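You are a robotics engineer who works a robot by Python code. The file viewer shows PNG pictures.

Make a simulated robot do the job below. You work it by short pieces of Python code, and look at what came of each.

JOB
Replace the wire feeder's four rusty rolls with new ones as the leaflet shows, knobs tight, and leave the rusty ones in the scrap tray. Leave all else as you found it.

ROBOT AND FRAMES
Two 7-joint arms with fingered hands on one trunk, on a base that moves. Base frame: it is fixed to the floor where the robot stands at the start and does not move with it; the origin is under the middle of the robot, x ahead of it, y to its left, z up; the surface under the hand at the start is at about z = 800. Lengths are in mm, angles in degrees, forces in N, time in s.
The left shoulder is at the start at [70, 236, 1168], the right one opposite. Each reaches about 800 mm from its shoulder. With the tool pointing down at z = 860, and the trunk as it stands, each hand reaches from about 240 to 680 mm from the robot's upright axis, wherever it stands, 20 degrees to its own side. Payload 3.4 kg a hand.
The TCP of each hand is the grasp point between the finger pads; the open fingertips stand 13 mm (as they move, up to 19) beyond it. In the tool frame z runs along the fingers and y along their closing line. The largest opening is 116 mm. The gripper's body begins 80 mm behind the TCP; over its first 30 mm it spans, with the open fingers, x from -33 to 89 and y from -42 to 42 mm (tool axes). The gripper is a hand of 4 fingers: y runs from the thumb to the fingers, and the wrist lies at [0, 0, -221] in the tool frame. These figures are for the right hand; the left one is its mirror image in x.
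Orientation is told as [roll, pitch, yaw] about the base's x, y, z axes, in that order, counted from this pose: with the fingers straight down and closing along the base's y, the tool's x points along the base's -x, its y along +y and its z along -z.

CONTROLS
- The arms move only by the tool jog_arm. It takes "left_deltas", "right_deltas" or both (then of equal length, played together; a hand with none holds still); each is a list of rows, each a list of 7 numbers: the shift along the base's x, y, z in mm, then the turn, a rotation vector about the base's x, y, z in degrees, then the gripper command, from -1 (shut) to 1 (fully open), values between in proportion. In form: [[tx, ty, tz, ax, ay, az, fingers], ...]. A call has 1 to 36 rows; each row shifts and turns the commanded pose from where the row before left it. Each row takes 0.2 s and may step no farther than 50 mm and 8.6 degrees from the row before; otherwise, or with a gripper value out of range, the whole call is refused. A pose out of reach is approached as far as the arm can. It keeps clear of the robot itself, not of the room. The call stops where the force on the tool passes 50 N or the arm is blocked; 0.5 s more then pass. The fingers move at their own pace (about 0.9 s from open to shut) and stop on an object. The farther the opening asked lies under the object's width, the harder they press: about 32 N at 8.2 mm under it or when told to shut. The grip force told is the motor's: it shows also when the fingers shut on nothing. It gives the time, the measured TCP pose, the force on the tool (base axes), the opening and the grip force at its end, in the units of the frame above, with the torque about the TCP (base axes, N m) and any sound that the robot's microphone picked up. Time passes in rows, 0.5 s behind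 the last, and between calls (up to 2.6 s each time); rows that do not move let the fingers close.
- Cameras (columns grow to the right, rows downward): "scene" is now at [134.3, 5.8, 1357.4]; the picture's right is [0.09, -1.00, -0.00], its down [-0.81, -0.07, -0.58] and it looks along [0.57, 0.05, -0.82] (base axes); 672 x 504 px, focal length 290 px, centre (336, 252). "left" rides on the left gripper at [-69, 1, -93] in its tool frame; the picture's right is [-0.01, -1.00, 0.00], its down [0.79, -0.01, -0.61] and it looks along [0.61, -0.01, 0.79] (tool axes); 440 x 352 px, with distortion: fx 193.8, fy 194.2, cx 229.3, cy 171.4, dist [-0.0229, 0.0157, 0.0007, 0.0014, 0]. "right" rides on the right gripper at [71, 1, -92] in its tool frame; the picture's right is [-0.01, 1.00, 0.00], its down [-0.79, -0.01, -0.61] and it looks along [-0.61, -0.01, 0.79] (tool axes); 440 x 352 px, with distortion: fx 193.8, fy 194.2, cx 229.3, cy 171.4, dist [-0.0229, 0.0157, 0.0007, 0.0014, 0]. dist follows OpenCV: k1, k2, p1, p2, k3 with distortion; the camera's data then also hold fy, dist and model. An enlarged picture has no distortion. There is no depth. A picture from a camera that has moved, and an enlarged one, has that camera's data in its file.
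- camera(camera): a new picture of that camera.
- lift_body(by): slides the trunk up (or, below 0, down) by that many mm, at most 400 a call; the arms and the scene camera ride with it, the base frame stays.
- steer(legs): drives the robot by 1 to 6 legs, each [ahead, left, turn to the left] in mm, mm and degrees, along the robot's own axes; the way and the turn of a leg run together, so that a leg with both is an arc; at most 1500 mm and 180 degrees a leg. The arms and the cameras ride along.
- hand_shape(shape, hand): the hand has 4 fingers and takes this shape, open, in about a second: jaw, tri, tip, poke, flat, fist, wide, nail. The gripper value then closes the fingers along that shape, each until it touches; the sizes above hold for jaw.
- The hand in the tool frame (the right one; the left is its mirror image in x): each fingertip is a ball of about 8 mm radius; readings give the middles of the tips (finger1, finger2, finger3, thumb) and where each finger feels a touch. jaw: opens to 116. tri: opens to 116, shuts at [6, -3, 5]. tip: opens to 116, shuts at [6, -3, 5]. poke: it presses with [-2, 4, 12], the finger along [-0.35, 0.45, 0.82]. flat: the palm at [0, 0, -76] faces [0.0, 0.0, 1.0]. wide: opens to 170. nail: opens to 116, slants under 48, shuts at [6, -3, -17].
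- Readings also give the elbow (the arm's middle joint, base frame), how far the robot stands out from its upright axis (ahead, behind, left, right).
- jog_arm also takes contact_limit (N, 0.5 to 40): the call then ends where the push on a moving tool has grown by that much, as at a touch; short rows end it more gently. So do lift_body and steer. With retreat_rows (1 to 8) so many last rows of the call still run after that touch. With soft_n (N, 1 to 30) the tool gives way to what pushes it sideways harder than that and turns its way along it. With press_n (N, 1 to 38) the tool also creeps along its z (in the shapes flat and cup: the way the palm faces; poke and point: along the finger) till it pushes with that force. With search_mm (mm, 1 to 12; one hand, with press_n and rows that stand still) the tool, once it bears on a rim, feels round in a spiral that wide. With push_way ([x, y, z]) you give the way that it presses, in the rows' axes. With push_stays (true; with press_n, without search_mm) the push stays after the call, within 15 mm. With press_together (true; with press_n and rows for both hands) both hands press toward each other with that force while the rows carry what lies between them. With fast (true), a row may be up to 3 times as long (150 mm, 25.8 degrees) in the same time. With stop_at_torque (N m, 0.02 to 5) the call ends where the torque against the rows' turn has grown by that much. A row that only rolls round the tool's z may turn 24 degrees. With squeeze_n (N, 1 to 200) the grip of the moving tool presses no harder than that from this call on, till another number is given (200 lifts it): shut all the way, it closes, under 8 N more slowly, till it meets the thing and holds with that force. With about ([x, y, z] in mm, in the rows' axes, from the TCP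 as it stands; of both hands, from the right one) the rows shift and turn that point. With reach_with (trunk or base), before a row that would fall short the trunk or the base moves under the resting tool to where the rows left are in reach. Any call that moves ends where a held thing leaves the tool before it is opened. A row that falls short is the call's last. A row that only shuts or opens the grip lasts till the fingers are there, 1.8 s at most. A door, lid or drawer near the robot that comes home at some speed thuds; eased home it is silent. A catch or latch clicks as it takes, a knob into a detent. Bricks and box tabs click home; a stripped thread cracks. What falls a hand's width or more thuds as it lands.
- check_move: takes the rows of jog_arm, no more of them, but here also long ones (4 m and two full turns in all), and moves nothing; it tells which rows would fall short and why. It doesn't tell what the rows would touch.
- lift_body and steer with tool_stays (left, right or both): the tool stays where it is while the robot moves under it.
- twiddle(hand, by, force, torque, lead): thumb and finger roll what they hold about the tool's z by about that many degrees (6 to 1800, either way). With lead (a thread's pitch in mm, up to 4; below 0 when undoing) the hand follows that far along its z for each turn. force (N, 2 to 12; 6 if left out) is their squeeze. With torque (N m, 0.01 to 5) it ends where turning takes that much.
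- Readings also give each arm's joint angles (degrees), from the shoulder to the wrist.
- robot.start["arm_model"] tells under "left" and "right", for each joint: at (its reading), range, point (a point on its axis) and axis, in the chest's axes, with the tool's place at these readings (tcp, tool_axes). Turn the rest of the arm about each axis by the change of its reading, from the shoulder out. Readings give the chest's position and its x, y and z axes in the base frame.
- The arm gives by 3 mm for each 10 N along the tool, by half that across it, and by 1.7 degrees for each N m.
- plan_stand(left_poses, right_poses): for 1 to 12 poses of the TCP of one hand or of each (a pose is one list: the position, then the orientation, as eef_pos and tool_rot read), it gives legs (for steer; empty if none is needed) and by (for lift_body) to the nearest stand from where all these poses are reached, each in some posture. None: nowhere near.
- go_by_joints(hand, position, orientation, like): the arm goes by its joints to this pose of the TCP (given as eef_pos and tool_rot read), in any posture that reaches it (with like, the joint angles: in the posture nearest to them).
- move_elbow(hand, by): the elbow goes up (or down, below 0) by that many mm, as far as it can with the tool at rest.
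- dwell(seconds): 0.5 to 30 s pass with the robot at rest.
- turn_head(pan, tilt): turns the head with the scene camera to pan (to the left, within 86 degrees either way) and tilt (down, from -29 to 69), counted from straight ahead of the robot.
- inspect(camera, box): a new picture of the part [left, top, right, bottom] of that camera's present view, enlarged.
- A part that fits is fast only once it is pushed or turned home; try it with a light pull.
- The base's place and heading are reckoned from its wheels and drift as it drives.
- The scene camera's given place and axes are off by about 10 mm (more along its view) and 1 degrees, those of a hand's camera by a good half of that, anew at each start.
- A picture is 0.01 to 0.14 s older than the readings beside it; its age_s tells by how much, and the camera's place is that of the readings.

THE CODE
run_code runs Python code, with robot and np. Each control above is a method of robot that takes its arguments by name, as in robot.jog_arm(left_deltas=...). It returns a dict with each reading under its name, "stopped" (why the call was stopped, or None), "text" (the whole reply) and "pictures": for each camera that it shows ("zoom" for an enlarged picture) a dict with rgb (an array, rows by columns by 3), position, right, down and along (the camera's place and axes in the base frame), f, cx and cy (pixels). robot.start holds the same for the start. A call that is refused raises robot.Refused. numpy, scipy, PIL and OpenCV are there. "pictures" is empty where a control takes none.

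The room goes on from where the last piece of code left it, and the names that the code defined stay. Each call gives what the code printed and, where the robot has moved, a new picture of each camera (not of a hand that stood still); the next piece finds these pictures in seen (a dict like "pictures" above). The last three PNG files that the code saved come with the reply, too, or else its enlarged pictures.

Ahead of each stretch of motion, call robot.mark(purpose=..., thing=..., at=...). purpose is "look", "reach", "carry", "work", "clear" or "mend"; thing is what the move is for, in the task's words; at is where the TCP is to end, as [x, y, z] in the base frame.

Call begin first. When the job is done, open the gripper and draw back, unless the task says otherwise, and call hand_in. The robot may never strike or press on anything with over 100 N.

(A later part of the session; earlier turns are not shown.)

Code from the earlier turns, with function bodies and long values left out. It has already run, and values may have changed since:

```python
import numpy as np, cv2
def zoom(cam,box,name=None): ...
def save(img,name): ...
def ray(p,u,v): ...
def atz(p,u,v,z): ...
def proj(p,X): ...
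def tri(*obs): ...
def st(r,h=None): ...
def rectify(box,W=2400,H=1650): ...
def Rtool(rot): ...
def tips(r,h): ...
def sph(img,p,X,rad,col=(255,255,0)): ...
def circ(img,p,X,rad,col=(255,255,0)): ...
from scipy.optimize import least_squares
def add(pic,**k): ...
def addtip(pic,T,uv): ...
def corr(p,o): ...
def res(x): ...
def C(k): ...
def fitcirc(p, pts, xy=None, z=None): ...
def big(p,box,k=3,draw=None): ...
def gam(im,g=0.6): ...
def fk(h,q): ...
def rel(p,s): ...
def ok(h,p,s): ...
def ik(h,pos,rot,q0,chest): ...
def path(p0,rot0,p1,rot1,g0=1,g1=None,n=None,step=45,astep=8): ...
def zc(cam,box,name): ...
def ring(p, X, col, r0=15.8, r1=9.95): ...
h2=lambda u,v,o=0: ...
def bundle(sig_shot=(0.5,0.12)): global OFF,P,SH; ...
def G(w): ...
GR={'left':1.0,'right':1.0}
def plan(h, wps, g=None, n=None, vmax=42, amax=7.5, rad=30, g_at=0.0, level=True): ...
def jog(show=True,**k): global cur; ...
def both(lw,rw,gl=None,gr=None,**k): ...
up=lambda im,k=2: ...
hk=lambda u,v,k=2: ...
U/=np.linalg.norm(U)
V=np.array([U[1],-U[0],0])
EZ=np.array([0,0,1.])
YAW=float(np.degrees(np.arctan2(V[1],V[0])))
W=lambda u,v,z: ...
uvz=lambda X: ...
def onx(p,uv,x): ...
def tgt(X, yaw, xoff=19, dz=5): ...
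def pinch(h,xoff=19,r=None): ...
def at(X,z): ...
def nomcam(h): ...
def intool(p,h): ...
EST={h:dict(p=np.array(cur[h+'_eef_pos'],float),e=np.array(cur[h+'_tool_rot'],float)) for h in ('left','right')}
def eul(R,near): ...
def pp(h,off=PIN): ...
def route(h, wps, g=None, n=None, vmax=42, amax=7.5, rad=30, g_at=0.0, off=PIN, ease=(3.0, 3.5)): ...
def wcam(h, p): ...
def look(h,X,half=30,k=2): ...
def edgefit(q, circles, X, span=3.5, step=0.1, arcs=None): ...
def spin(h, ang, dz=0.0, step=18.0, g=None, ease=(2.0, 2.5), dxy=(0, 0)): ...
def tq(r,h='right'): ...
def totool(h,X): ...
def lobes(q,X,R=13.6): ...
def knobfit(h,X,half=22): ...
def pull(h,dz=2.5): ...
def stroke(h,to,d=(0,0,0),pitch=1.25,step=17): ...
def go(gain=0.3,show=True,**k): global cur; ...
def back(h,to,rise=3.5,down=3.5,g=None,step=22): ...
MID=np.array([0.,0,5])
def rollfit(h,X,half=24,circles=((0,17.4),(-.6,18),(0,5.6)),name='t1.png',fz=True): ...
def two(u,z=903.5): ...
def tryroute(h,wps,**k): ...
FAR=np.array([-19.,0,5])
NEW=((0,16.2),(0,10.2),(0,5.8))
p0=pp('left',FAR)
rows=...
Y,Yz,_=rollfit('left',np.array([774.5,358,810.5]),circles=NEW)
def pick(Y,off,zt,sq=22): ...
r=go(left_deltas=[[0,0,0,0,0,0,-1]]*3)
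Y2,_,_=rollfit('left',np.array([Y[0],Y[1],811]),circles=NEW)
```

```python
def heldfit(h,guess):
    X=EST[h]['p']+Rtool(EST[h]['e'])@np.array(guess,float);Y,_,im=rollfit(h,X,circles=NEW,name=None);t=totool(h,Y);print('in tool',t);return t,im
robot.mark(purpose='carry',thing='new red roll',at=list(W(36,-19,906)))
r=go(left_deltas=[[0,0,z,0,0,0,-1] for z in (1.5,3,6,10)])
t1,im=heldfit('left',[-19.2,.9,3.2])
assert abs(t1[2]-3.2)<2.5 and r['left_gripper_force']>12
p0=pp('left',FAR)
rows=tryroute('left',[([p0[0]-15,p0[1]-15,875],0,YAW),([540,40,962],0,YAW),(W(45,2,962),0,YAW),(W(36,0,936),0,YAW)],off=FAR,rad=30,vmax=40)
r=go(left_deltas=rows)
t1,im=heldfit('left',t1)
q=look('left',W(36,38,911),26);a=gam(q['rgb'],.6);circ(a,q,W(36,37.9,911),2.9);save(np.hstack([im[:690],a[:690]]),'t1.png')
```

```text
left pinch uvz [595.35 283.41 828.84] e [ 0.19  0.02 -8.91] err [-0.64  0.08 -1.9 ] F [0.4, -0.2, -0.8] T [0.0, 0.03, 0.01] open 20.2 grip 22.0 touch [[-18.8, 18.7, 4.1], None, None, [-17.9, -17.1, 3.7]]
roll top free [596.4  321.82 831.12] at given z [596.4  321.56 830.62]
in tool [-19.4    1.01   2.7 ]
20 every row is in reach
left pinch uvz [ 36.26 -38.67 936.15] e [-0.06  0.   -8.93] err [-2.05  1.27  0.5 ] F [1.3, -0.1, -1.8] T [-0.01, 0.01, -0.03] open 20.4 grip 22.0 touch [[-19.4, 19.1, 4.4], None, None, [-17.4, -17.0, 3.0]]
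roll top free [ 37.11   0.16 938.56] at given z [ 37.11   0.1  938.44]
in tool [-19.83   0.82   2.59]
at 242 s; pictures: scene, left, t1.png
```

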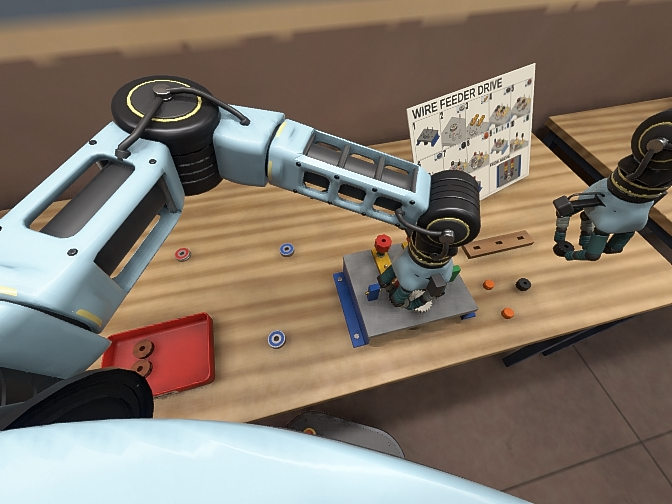

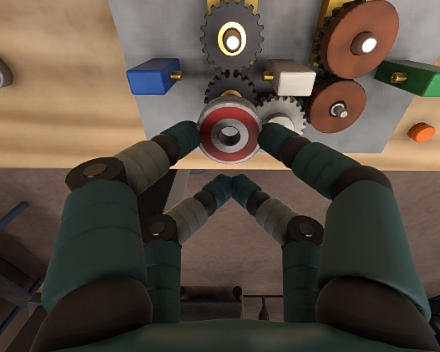

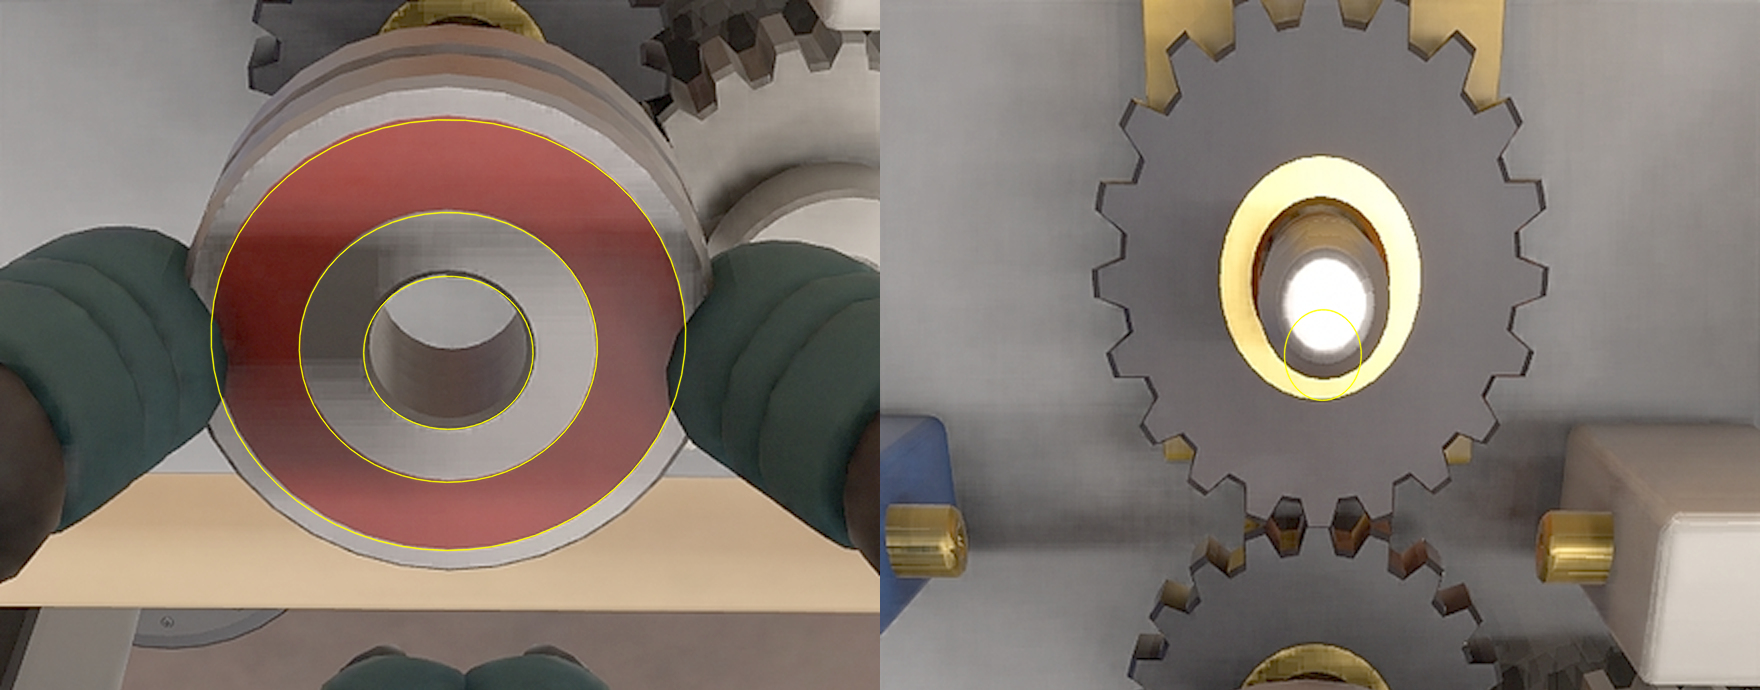

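```python
print(uvz(atz(q,447,303,912)),uvz(atz(q,440,278,891.5)))
def ringpose(h,guess,col):
    from scipy.ndimage import map_coordinates
    X=EST[h]['p']+Rtool(EST[h]['e'])@np.array(guess,float);q=look(h,X,24);im=cv2.GaussianBlur(q['rgb'].astype(np.float32),(0,0),1.2)
    m=(im[...,0]-(im[...,1]+im[...,2])/2)/(im.sum(2)+10) if col=='r' else (im[...,2]-im[...,0])/(im.sum(2)+10)
    Y,_,_=rollfit(h,X,circles=NEW,name=None);pts=[]
    for R in (16.2,10.2):
        for a in np.radians(np.arange(0,360,4.)):
            e=np.array([np.cos(a),np.sin(a),0])
            if R>12 and abs(e@Rtool(EST[h]['e'])[:,1])>.93: continue
            rr=R+np.linspace(-.9,.9,37);uv=np.array([proj(q,Y+x*e) for x in rr]);v=map_coordinates(m,[uv[:,1],uv[:,0]],order=1,mode='nearest');gd=np.abs(np.gradient(v))**2
            pts.append((R,(uv*gd[:,None]).sum(0)/gd.sum()))
    D=np.array([ray(q,*uv)[1] for _,uv in pts]);Rr=np.array([R for R,_ in pts]);o=q['position']
    def f(x):
        n=x[3]*U+x[4]*V+EZ;Pt=o+D*((x[:3]-o)@n/(D@n))[:,None];return np.linalg.norm(Pt-x[:3],axis=1)-Rr-x[5]*(Rr<12)
    s=least_squares(f,[*Y,0,0,0],loss='soft_l1',f_scale=.05);n=s.x[3]*U+s.x[4]*V+EZ
    print('top',uvz(s.x[:3]),'lean u,v (deg)',np.degrees(s.x[3:5]),'rms',np.std(s.fun).round(3),'in tool',totool(h,s.x[:3]));return s.x[:3],n
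T,n=ringpose('left',t1,'r');print(uvz(T-12*n))
```

```text
[ 35.73  41.25 912.  ] [ 36.05  41.76 891.5 ]
roll top free [ 37.11   0.14 938.53] at given z [ 37.11   0.15 938.56]
top [ 37.15   0.04 937.98] lean u,v (deg) [1.33 0.68] rms 0.023 in tool [-19.71   0.85   3.17]
[ 36.87  -0.1  925.98]
at 242 s; pictures: 517_zoom.png, 518_zoom.png
```

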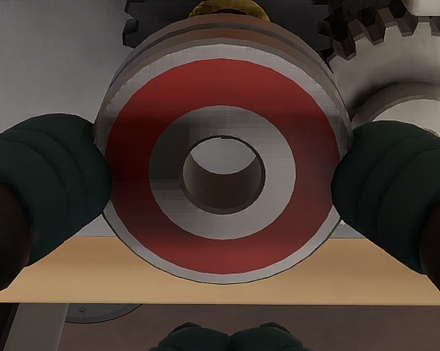

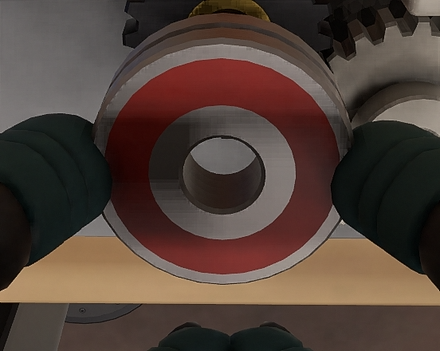

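```python
def pinfit(h,X,R=3.3):
    q=look(h,X,16);g=q['rgb'].astype(float).min(2);c=proj(q,X);s=q['f']/((X-q['position'])@q['along'])
    Y,_,im=rollfit(h,X,half=16,circles=((0,R),(-20.5,7.95)),name=None,fz=False);return Y,im
d=-1.1*U+3.5*V
r=go(left_deltas=[[*(d*w+[0,0,-z]),0,0,0,-1] for w,z in ((.4,2),(.4,3),(.2,4),(0,4),(0,3))],contact_limit=3)
Yp,a=pinfit('left',W(36,39.5,912));T,n=ringpose('left',[-19.7,.85,3.1],'r');print('shaft-bore',uvz(Yp-37.9*V)-uvz(T-12*n));save(a,'t1.png')
```

```text
left pinch uvz [ 35.51 -35.05 920.74] e [-0.07  0.   -8.89] err [0.58 1.12 1.95] F [0.2, -0.1, 0.1] T [-0.04, 0.0, 0.0] open 20.4 grip 22.6 touch [[-18.8, 19.1, 4.9], None, None, [-18.2, -16.3, 3.3]]
roll top free [ 35.43  38.81 912.  ] at given z [ 35.43  38.81 912.  ]
roll top free [ 36.41   3.98 923.54] at given z [ 36.41   3.51 922.63]
top [ 36.43   3.7  922.62] lean u,v (deg) [1.37 1.11] rms 0.023 in tool [-19.75   0.86   3.12]
shaft-bore [-0.71 -2.55  1.38]
at 243 s; pictures: scene, left, t1.png
```

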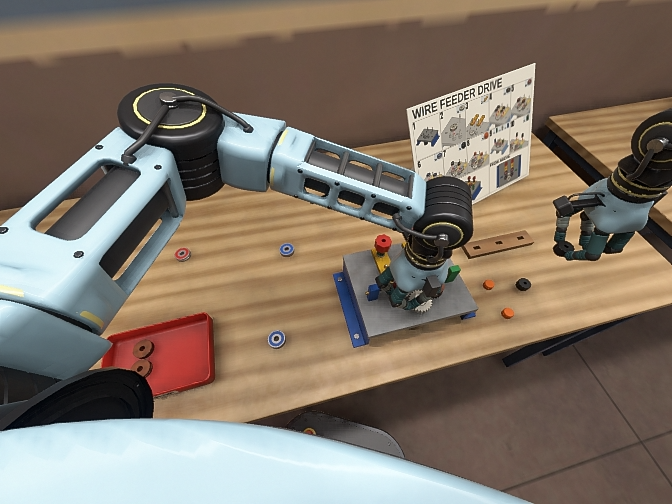

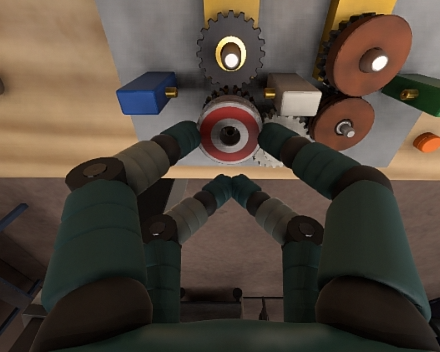

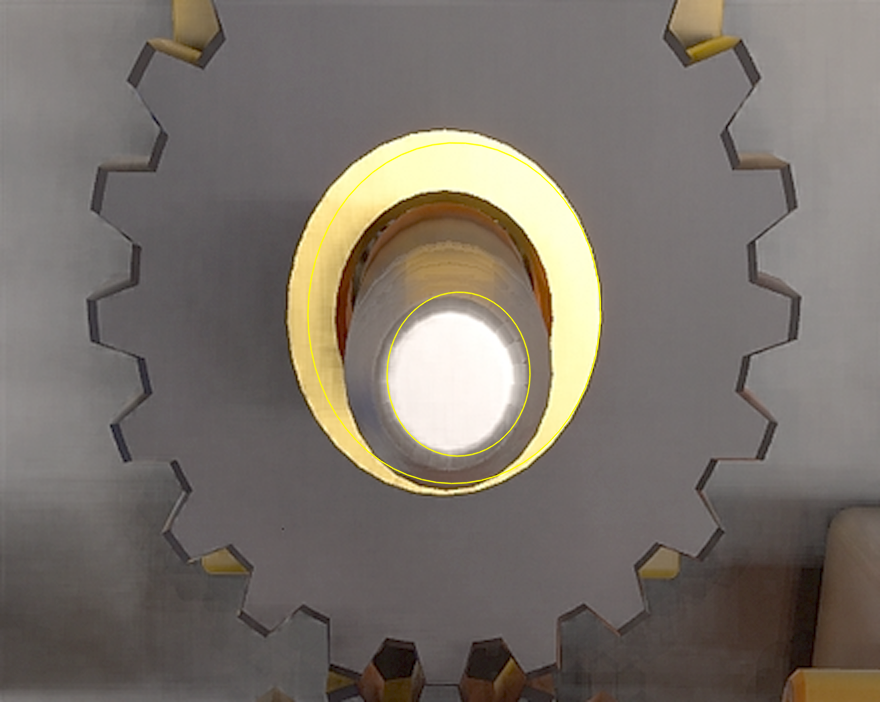

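```python
def pinfit(h,X):
    Y,_,im=rollfit(h,X,half=16,circles=((0,2.95),(-20.5,8.55),(-20.5,5.85)),name=None,fz=False);return Y,im
Yp,a=pinfit('left',W(36,39,912));T,n=ringpose('left',[-19.7,.85,3.1],'r');d=Yp-37.9*V-(T-6*n);print('shaft-bore',d@U,d@V)
q=look('left',T,12);save(np.hstack([a[:690],gam(q['rgb'],.5)[:690]]),'t1.png')
```

```text
roll top free [ 35.92  38.68 912.  ] at given z [ 35.92  38.68 912.  ]
roll top free [ 36.41   3.94 923.48] at given z [ 36.4    3.5  922.63]
top [ 36.43   3.7  922.61] lean u,v (deg) [1.36 1.13] rms 0.023 in tool [-19.75   0.86   3.13]
shaft-bore -0.3607298668647045 -2.7950845526582477
at 243 s; pictures: t1.png
```

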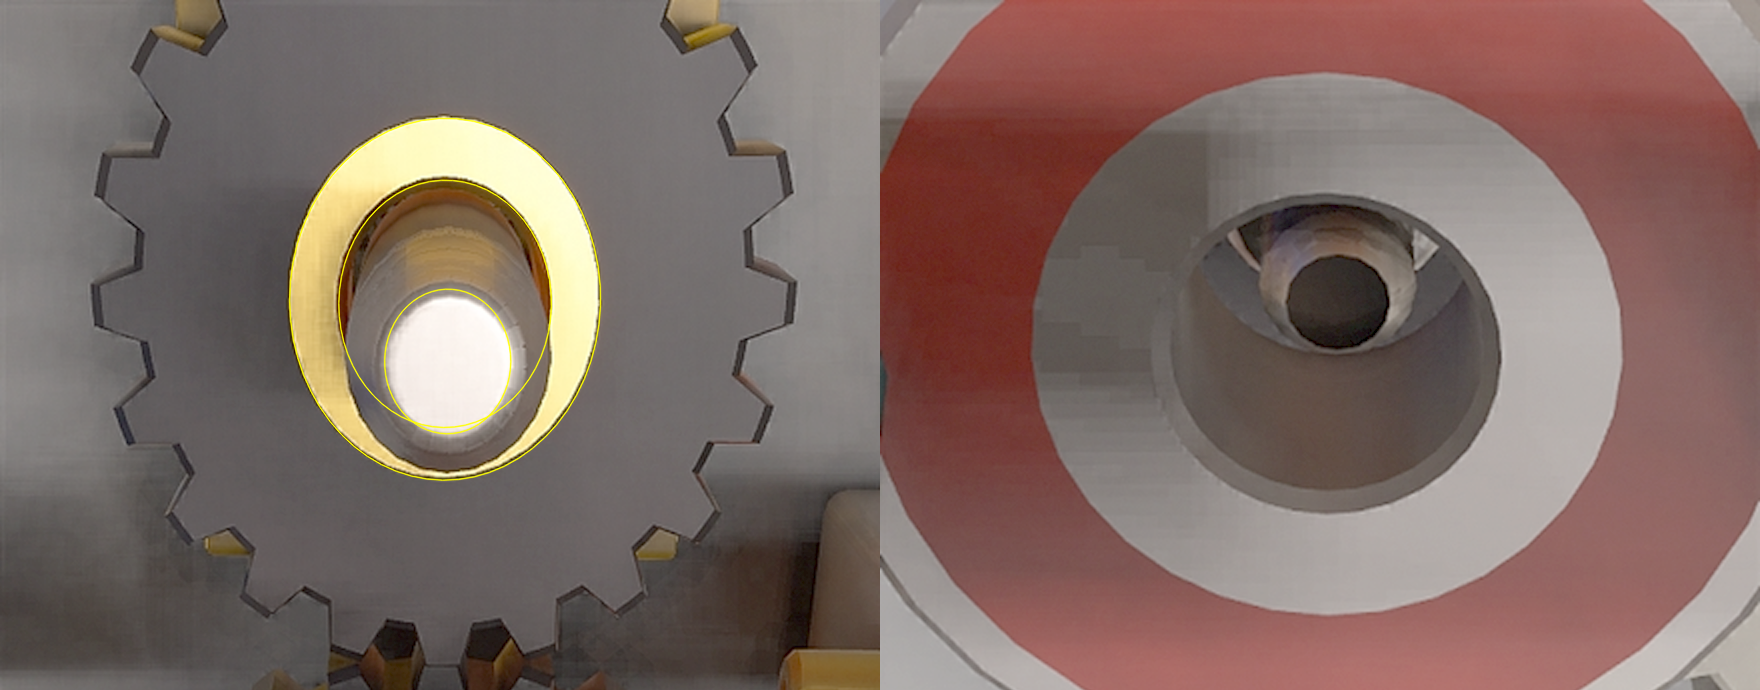

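```python
d[2]=0
r=go(left_deltas=[[*(d*.9*w+[0,0,-z]),0,0,0,-1] for w,z in ((.5,1),(.5,2),(0,2),(0,1.5))],contact_limit=3)
Yp,a=pinfit('left',W(36,39,912));T,n=ringpose('left',[-19.7,.85,3.1],'r');d=Yp-37.9*V-(T-9*n);d[2]=0;print('shaft-bore',d@U,d@V)
if np.linalg.norm(d)<2 and not r['stopped']:
    robot.mark(purpose='work',thing='new red roll',at=list(W(36,-19,906)))
    r=go(left_deltas=[[*(d*w+[0,0,-z]),0,0,0,-1] for w,z in ((.7,.7),(0,1.5),(0,1.5),(0,1.5),(0,2),(0,2),(0,2),(0,1.5),(0,1),(0,1))],contact_limit=3.5)
    T,n=ringpose('left',[-19.7,.85,3.1],'r')
q=look('left',T,24);save(np.hstack([a[:690],gam(q['rgb'],.6)[:690]]),'t1.png')
```

```text
left pinch uvz [ 35.31 -37.27 914.58] e [-0.11  0.   -8.86] err [1.04 0.32 1.17] F [-1.0, -0.5, -1.3] T [-0.01, 0.02, 0.01] open 20.4 grip 22.0 touch [[-19.0, 18.7, 3.6], None, None, [-17.7, -17.0, 2.7]]
roll top free [ 36.11  39.67 912.  ] at given z [ 36.11  39.67 912.  ]
roll top free [ 36.06   1.57 916.88] at given z [ 36.06   1.37 916.48]
top [ 36.24   1.43 916.38] lean u,v (deg) [1.4  0.71] rms 0.022 in tool [-19.7    0.85   3.2 ]
shaft-bore 0.08699035535309811 0.4462248960069936
left pinch uvz [ 34.93 -37.01 900.37] e [-0.14  0.   -8.84] err [-0.39 -1.39  1.62] F [-1.5, 1.6, 0.7] T [0.02, -0.03, 0.04] open 20.5 grip 21.8 touch [[-19.5, 18.3, 3.4], None, None, [-17.2, -18.8, 3.8]]
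roll top free [ 35.3    1.59 902.8 ] at given z [ 35.29   1.31 902.27]
top [ 35.16   1.44 902.34] lean u,v (deg) [-0.06 -0.21] rms 0.024 in tool [-19.45   0.13   3.03]
at 247 s; pictures: scene, left, t1.png
```

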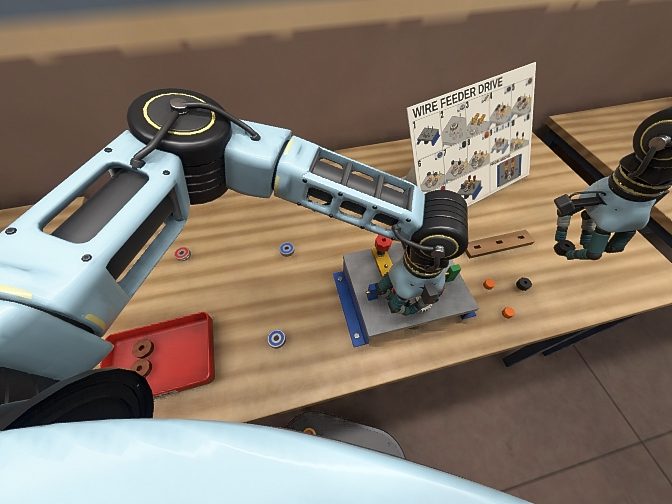

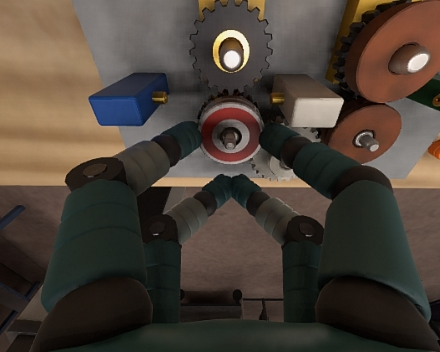

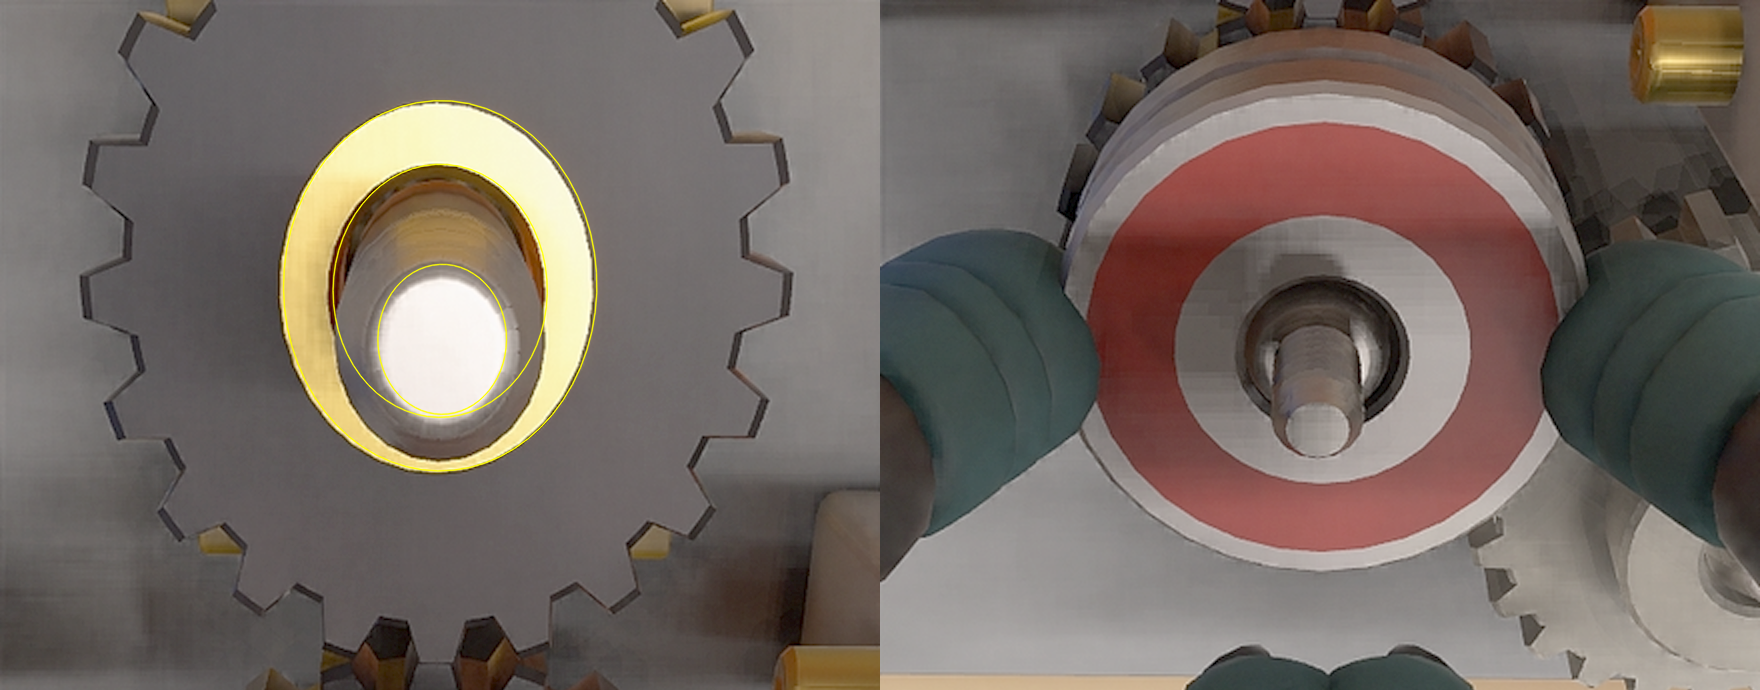

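```python
robot.mark(purpose='clear',thing='new red roll',at=list(W(36,-19,940)))
go(left_deltas=[[0,0,0.7,0,0,0,G(43)],[0,0,1.3,0,0,0,G(43)]],show=False)
robot.mark(purpose='reach',thing='right rusty rolls',at=list(W(-36,19,906)))
p0=pp('left',MID)
rows=tryroute('left',[([p0[0],p0[1],940],0,YAW),(W(-36,19.5,942),0,YAW),(W(-36,19.5,929),0,YAW)],off=MID,rad=10,vmax=22)
r=go(left_deltas=rows)
Mx=two(-36)
```

```text
8 every row is in reach
left pinch uvz [-35.99   0.64 928.59] e [ 0.03 -0.06 -8.93] err [ 0.46  0.   -1.3 ] F [-0.7, 0.0, -0.5] T [0.01, -0.01, -0.04] open 42.9 grip 0.0 touch None
roll top free [-36.55  38.94 903.79] at given z [-36.56  38.83 903.5 ]
roll top free [-36.03   1.81 903.94] at given z [-36.03   1.49 903.5 ]
mid [-35.98  19.64 928.61] free mid [-36.29  20.37 903.86] gap 37.138962636618494
at 251 s; pictures: scene, left, t1.png
```

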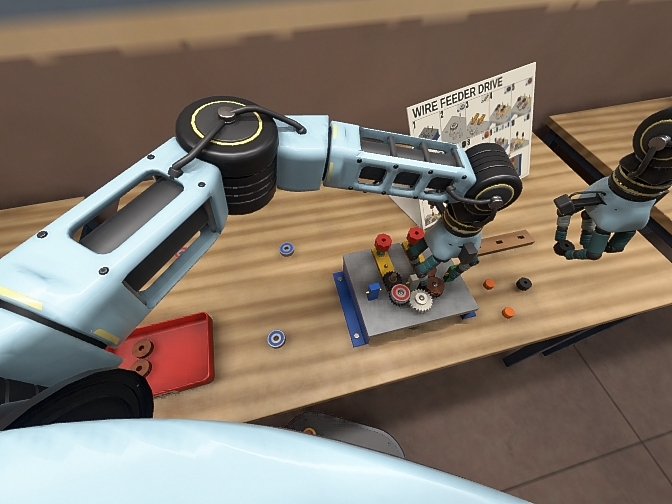

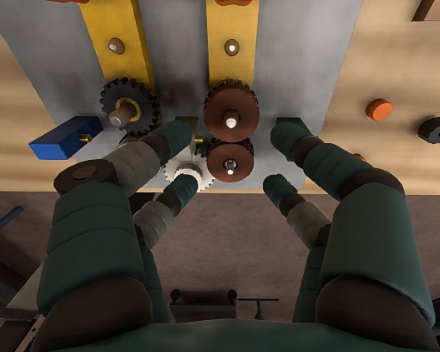

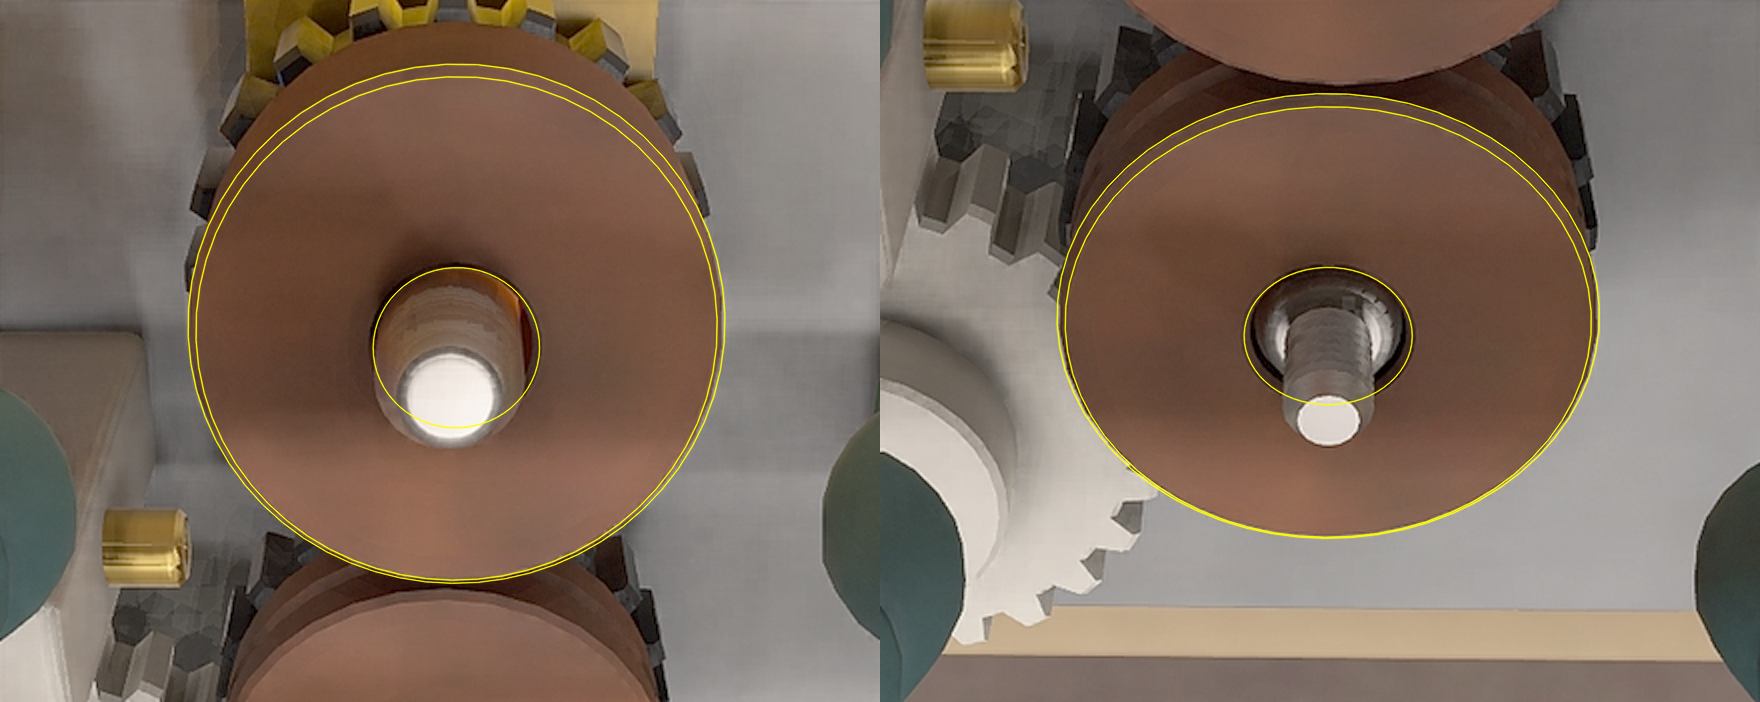

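```python
g=GR['left']
r=go(left_deltas=route('left',[([Mx[0],Mx[1],910],0,YAW)],off=MID,vmax=5),contact_limit=3);assert not r['stopped']
Mx=two(-36);d=Mx-pp('left',MID);dz=d[2];d[2]=0;assert np.linalg.norm(d)<3.5
r=go(left_deltas=[[*(d*.5+[0,0,-2]),0,0,0,g],[*(d*.5+[0,0,-2]),0,0,0,g]]+[[0,0,(dz-3.5+4)/5,0,0,0,g]]*5,contact_limit=1.8)
Mx=two(-36);d=Mx-pp('left',MID);print('offset',d@U,d@V,d[2]);assert np.linalg.norm(d[:2])<2.5 and d[2]>1.2
d[2]=0.3
robot.mark(purpose='work',thing='right rusty rolls',at=list(W(-36,20,943)))
r=go(left_deltas=[[*(d*.8),0,0,0,g]]+[[0,0,0,0,0,0,-1]]*4,squeeze_n=22)
t=r.get('left_touch');assert t and all(t) and max(x[2] for x in t)<7
r=go(left_deltas=[[0,0,z,0,0,0,-1] for z in (1,2,3,4,5,5,5,5,5,3)],contact_limit=10)
Mx=two(-36,pp('left',MID)[2]+3)
```

```text
left pinch uvz [-36.33   1.18 909.71] e [ 0.03 -0.06 -8.93] err [-0.65  0.02 -0.9 ] F [-0.1, -0.1, 0.2] T [-0.04, -0.03, 0.03] open 42.9 grip 0.0 touch None
roll top free [-36.72  39.14 903.9 ] at given z [-36.73  38.94 903.5 ]
roll top free [-36.19   1.84 904.14] at given z [-36.2   1.3 903.5]
mid [-36.31  20.18 909.73] free mid [-36.46  20.49 904.02] gap 37.30084755350947
left pinch uvz [-36.38   1.19 900.9 ] e [ 0.05 -0.1  -8.89] err [-0.93  0.51  1.38] F [0.9, -0.1, 0.1] T [-0.02, 0.03, 0.0] open 42.9 grip 0.0 touch None
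roll top free [-36.8   39.35 903.56] at given z [-36.8   39.31 903.5 ]
roll top free [-36.3    1.83 903.48] at given z [-36.3    1.85 903.5 ]
mid [-36.35  20.19 900.94] free mid [-36.55  20.59 903.52] gap 37.52224283710891
offset -0.20355963364401589 0.3968297637164164 2.583334361978814
left pinch uvz [-36.45   1.3  901.23] e [ 0.07 -0.13 -8.83] err [-0.64  0.47  0.32] F [1.48, -0.46, -0.22] T [0.01, -0.01, 0.0] open 33.1 grip 15.7 touch [[-17.7, 18.9, 4.2], [19.3, 18.9, 4.2], [19.9, -18.5, 3.9], [-18.9, -17.7, 3.7]]
left pinch uvz [-35.67   0.99 939.34] e [ 0.08 -0.12 -8.82] err [-0.59  2.75  0.35] F [0.3, 1.2, -2.4] T [-0.05, -0.01, 0.03] open 32.4 grip 21.6 touch [[-17.7, 17.9, 4.6], [20.1, 18.3, 4.2], [18.8, -17.4, 4.3], [-19.4, -17.8, 3.9]]
roll top free [-35.47  38.96 942.72] at given z [-35.48  38.78 942.38]
roll top free [-35.59  -0.41 941.69] at given z [-35.58   0.24 942.38]
mid [-35.61  19.99 939.38] free mid [-35.53  19.28 942.2 ] gap 39.38231674132961
at 260 s; pictures: scene, left, t1.png
```

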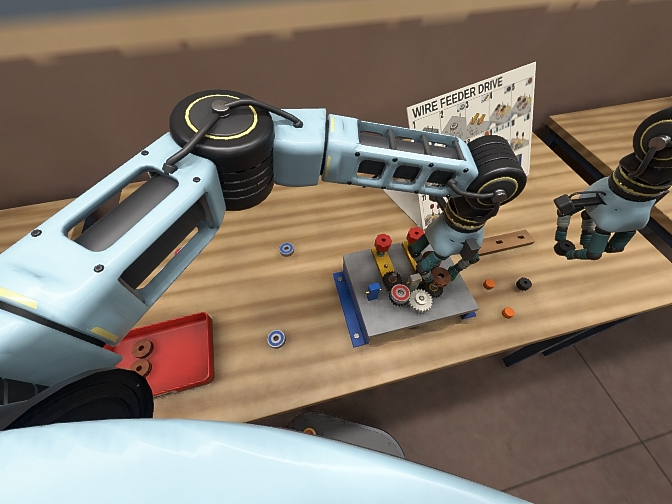

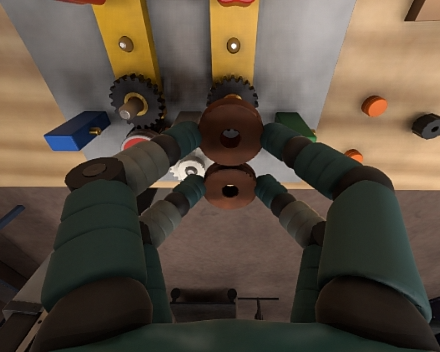

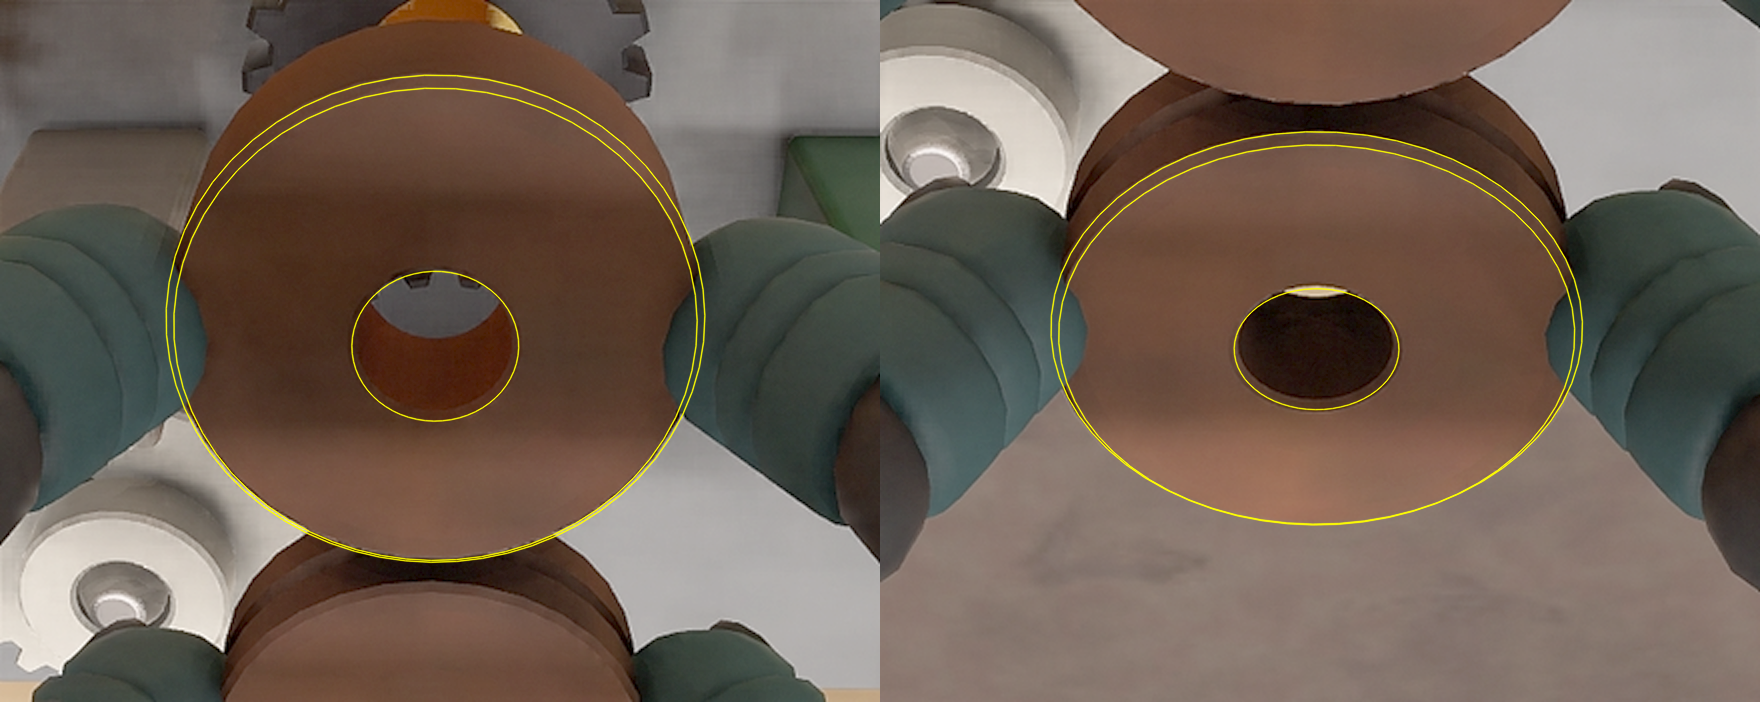

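```python
rows=route('left',[(W(-15,19,957),0,YAW),(W(70,19,957),0,YAW),([450,-20,950],0,YAW),([510,150,885],0,YAW),([492,250,860],0,YAW),([475,292,852],0,-8),([474,292,823],0,-8)],off=MID,rad=35,vmax=38)
t=robot.check_move(left_deltas=rows)['text'];print(len(rows),t[:300]);assert t.startswith('every')
robot.mark(purpose='carry',thing='right rusty rolls',at=[474,292,818])
r=go(left_deltas=rows);assert not r['stopped']
r=go(left_deltas=[[0,0,-z,0,0,0,-1] for z in (4,3,2,1.5,1.5,1.5,1.5)],contact_limit=2.5);print(pp('left',MID),r['left_joint angles'])
assert r['stopped'] and pp('left',MID)[2]<817
save(robot.camera(camera='left')['pictures']['left']['rgb'],'t2.png')
robot.mark(purpose='clear',thing='right rusty rolls',at=[474,292,865])
go(left_deltas=[[0,0,0,0,0,0,G(44)]],show=False)
robot.mark(purpose='reach',thing='new red roll',at=[691,263,815])
p0=pp('left',FAR)
rows=route('left',[([p0[0]+3,p0[1],862],0,-8),([650,268,866],0,YAW),([710,260.5,856],0,YAW),([710,260.5,832],0,YAW)],off=FAR,rad=20,vmax=38,g=G(47),g_at=.4)
t=robot.check_move(left_deltas=rows)['text'];print(len(rows),t[:300]);assert t.startswith('every')
r=go(left_deltas=rows)
Y,Yz,_=rollfit('left',np.array([710,260.5,811]),circles=NEW);print(Y,Yz,pp('left',FAR))
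```

```text
18 every row is in reach
left fingertips at the last pose, as now bent (base frame): [[496.0, 311.0, 824.0], [458.0, 317.0, 824.0], [452.0, 271.0, 824.0], [488.0, 266.0, 824.0]]
left pinch uvz [484.8   18.22 822.93] e [ 0.03  0.06 -8.09] err [ 1.3 -2.2 -0.3] F [0.5, 0.7, -2.1] T [0.01, 0.01, 0.03] open 31.9 grip 21.9 touch [[-18.4, 18.1, 4.5], [20.3, 18.6, 4.0], [19.9, -18.2, 4.0], [-19.3, -18.1, 4.3]]
left pinch uvz [484.96  18.29 812.3 ] e [ 0.05  0.07 -8.18] err [0.31 0.36 0.04] F [0.8, -0.6, -0.2] T [0.01, -0.02, -0.03] open 31.9 grip 22.1 touch [[-17.7, 18.5, 4.0], [20.8, 18.0, 4.3], [20.3, -16.6, 4.6], [-18.8, -18.1, 4.5]]
  | stopped in row 6 (left hand): the force on the tool changed by as much as was asked; the commanded pose now lies on the row's line, as far along as the tool got
[474.48 291.45 812.27] [77.8, 108.2, -124.0, 136.0, -123.9, 57.2, -24.4]
10 every row is in reach
left fingertips at the last pose, as now bent (base frame): [[714.0, 289.0, 833.0], [676.0, 295.0, 834.0], [667.0, 236.0, 833.0], [704.0, 232.0, 834.0]]
left pinch uvz [491.08 237.19 831.56] e [-0.    0.03 -8.93] err [ 1.27 -1.27 -1.5 ] F [0.3, -0.7, 0.4] T [0.01, -0.01, -0.02] open 46.5 grip 0.0 touch None
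roll top free [491.24 274.88 811.  ] at given z [491.24 274.88 811.  ]
[710.1 260.3 811. ] [710.1 260.3 811. ] [710.38 260.14 831.54]
at 270 s; pictures: scene, left, t2.png, t1.png
```

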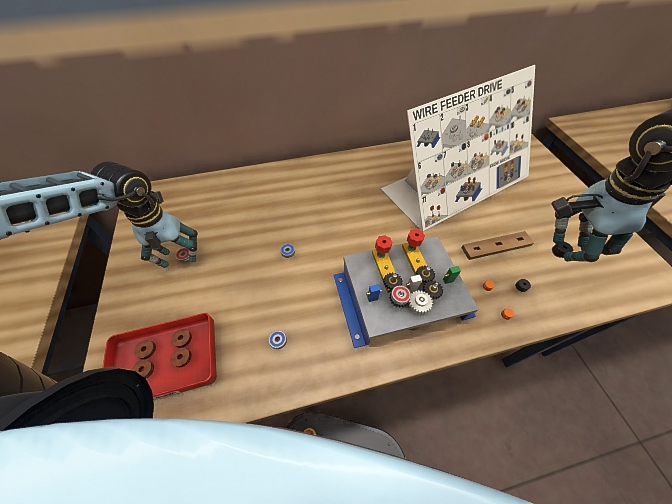

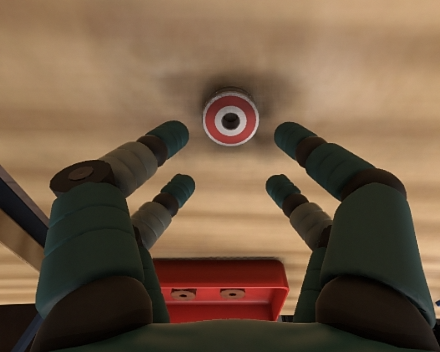

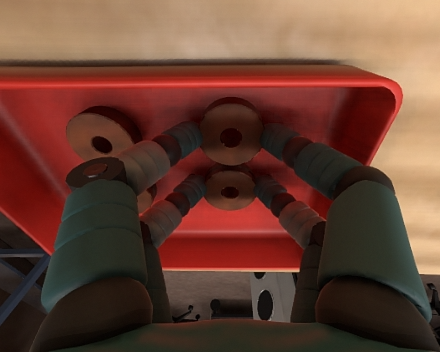

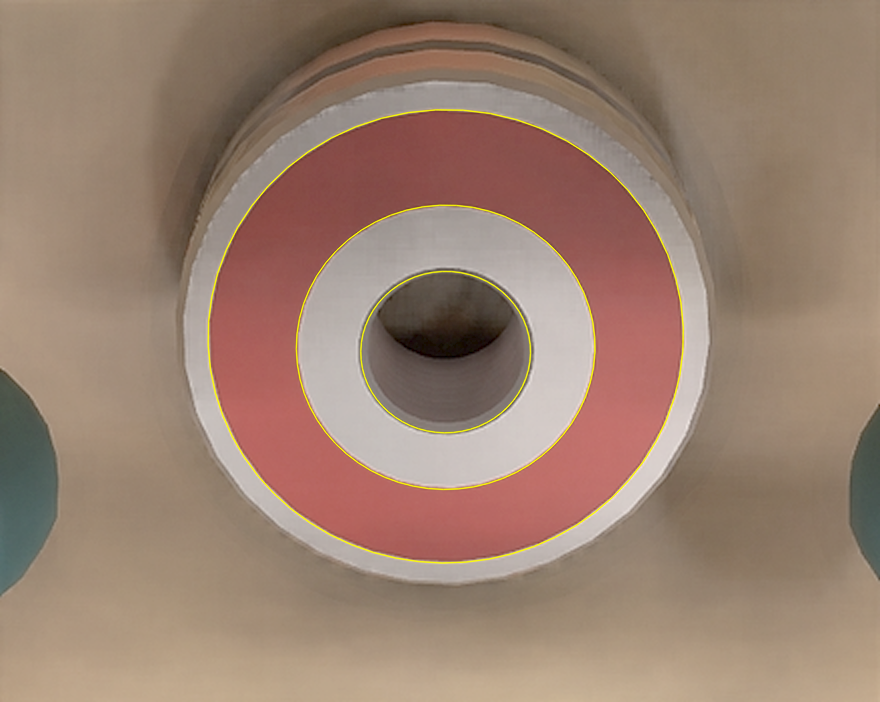

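```python
def pick(Y,off,col,sq=22):
    h='left';g=GR[h];d=Y-pp(h,off);dz=d[2]+4.0;d[2]=0
    rows=[[*(d*w+[0,0,dz*v]),0,0,0,g] for w,v in ((.3,.15),(.4,.3),(.3,.3),(0,.25))]+[[0,0,-1.2,0,0,0,g]]*7
    r=go(left_deltas=rows,contact_limit=2)
    Y2,_,_=rollfit(h,Y,circles=NEW);d=Y2-pp(h,off);print('offset',d);assert d[2]>0.3;d[2]=0.2
    assert np.linalg.norm(d)<4
    r=go(left_deltas=[[*(d*.8),0,0,0,g]]+[[0,0,0,0,0,0,-1]]*8,squeeze_n=sq)
    T,n=ringpose(h,totool(h,Y2),col);t=[x for x in r['left_touch'] if x]
    assert r['left_gripper_force']>12 and len(t)>=2
    return totool(h,T)
def lift(t0,col):
    r=go(left_deltas=[[0,0,z,0,0,0,-1] for z in (1.5,3,6,10)])
    T,n=ringpose('left',t0,col);t1=totool('left',T);assert np.linalg.norm(t1-t0)<2 and np.linalg.norm(n[:2])<.07;return t1
t0=pick(Y,FAR,'r')
robot.mark(purpose='carry',thing='new red roll',at=list(W(-36,-19,906)))
t1=lift(t0,'r');p0=pp('left',FAR)
rows=route('left',[([p0[0]-15,p0[1]-15,875],0,YAW),([530,20,962],0,YAW),(W(60,8,962),0,YAW),(W(-32,1,960),0,YAW),(W(-36.5,0.5,931),0,YAW)],off=FAR,rad=28,vmax=40)
t=robot.check_move(left_deltas=rows)['text'];print(len(rows),t[:100]);assert t.startswith('every')
r=go(left_deltas=rows)
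```

```text
left pinch uvz [491.14 236.67 809.38] e [-0.06 -0.01 -8.92] err [-0.73 -0.05  0.03] F [-0.2, -0.5, 0.1] T [0.03, -0.01, 0.01] open 47.0 grip 0.0 touch None
  | stopped in row 11 (left hand): the force on the tool changed by as much as was asked; the commanded pose now lies on the row's line, as far along as the tool got
roll top free [491.48 275.94 811.29] at given z [491.47 275.79 811.  ]
offset [1.3  0.09 1.91]
left pinch uvz [491.16 237.19 809.59] e [-0.07 -0.01 -8.88] err [-1.75 -0.41  0.16] F [0.09, -0.08, 0.32] T [-0.03, 0.03, 0.0] open 20.2 grip 21.6 touch [[-18.5, 16.7, 4.1], None, None, [-19.2, -18.3, 4.4]]
roll top free [490.44 276.47 810.89] at given z [490.45 276.67 811.29]
top [490.45 276.43 810.89] lean u,v (deg) [ 0.02 -0.13] rms 0.024 in tool [-20.24  -0.78   3.7 ]
left pinch uvz [491.23 237.29 830.56] e [-0.08 -0.03 -8.86] err [0.37 0.22 1.61] F [-0.5, -0.1, -1.2] T [0.0, 0.03, 0.01] open 20.4 grip 22.2 touch [[-18.2, 16.9, 4.0], None, None, [-18.3, -17.7, 4.3]]
roll top free [490.89 276.92 832.62] at given z [490.87 276.55 831.89]
top [490.9  276.55 832.03] lean u,v (deg) [0.77 0.26] rms 0.022 in tool [-20.26  -0.42   3.55]
19 every row is in reach
left fingertips at the last pose, as now bent (base frame): [[360.0, -196.0, 9
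left pinch uvz [-36.57 -37.92 930.73] e [ 0.03  0.   -9.08] err [-1.42 -0.14 -0.9 ] F [-0.1, 0.5, -1.3] T [0.01, 0.05, -0.02] open 20.4 grip 22.1 touch [[-17.8, 16.9, 4.4], None, None, [-17.8, -18.1, 2.1]]
at 282 s; pictures: scene, left, t1.png
```

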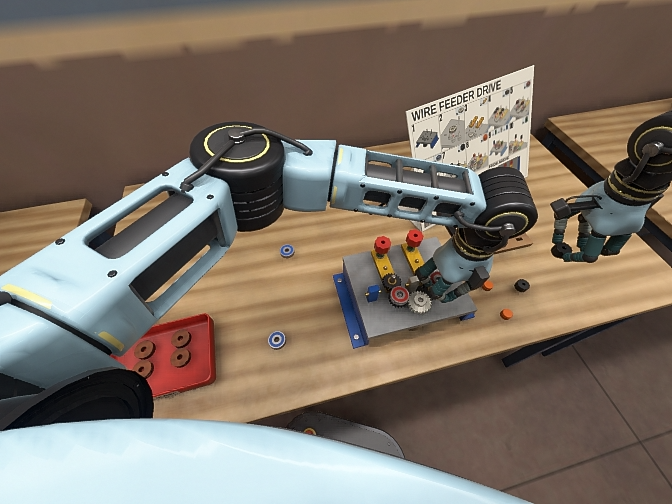

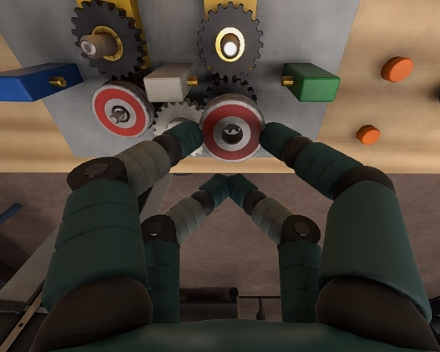

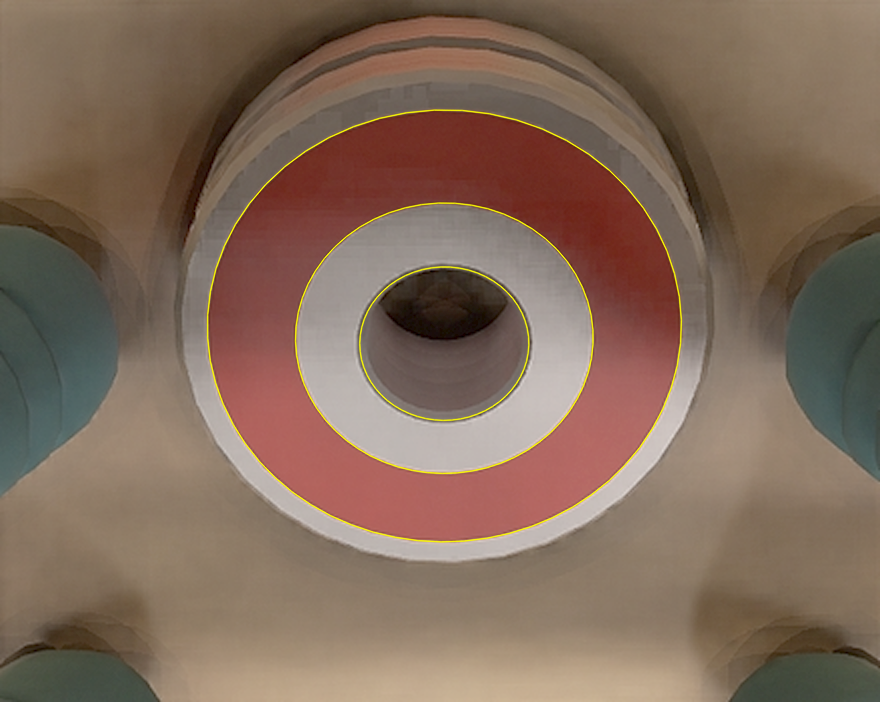

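```python
Yp,a=pinfit('left',W(-36,39,912));T,n=ringpose('left',t1,'r');d=Yp-37.9*V-(T-12*n);d[2]=0;print('shaft-bore',d@U,d@V)
q=look('left',T,24);save(np.hstack([a[:690],gam(q['rgb'],.6)[:690]]),'t1.png')
```

```text
roll top free [-35.75  39.81 912.  ] at given z [-35.75  39.81 912.  ]
roll top free [-37.08   2.02 933.13] at given z [-37.1    1.54 932.18]
top [-37.06   1.65 931.98] lean u,v (deg) [0.84 1.38] rms 0.025 in tool [-20.57  -0.42   3.75]
shaft-bore 1.4880435420173823 0.5499157052384263
at 282 s; pictures: t1.png
```

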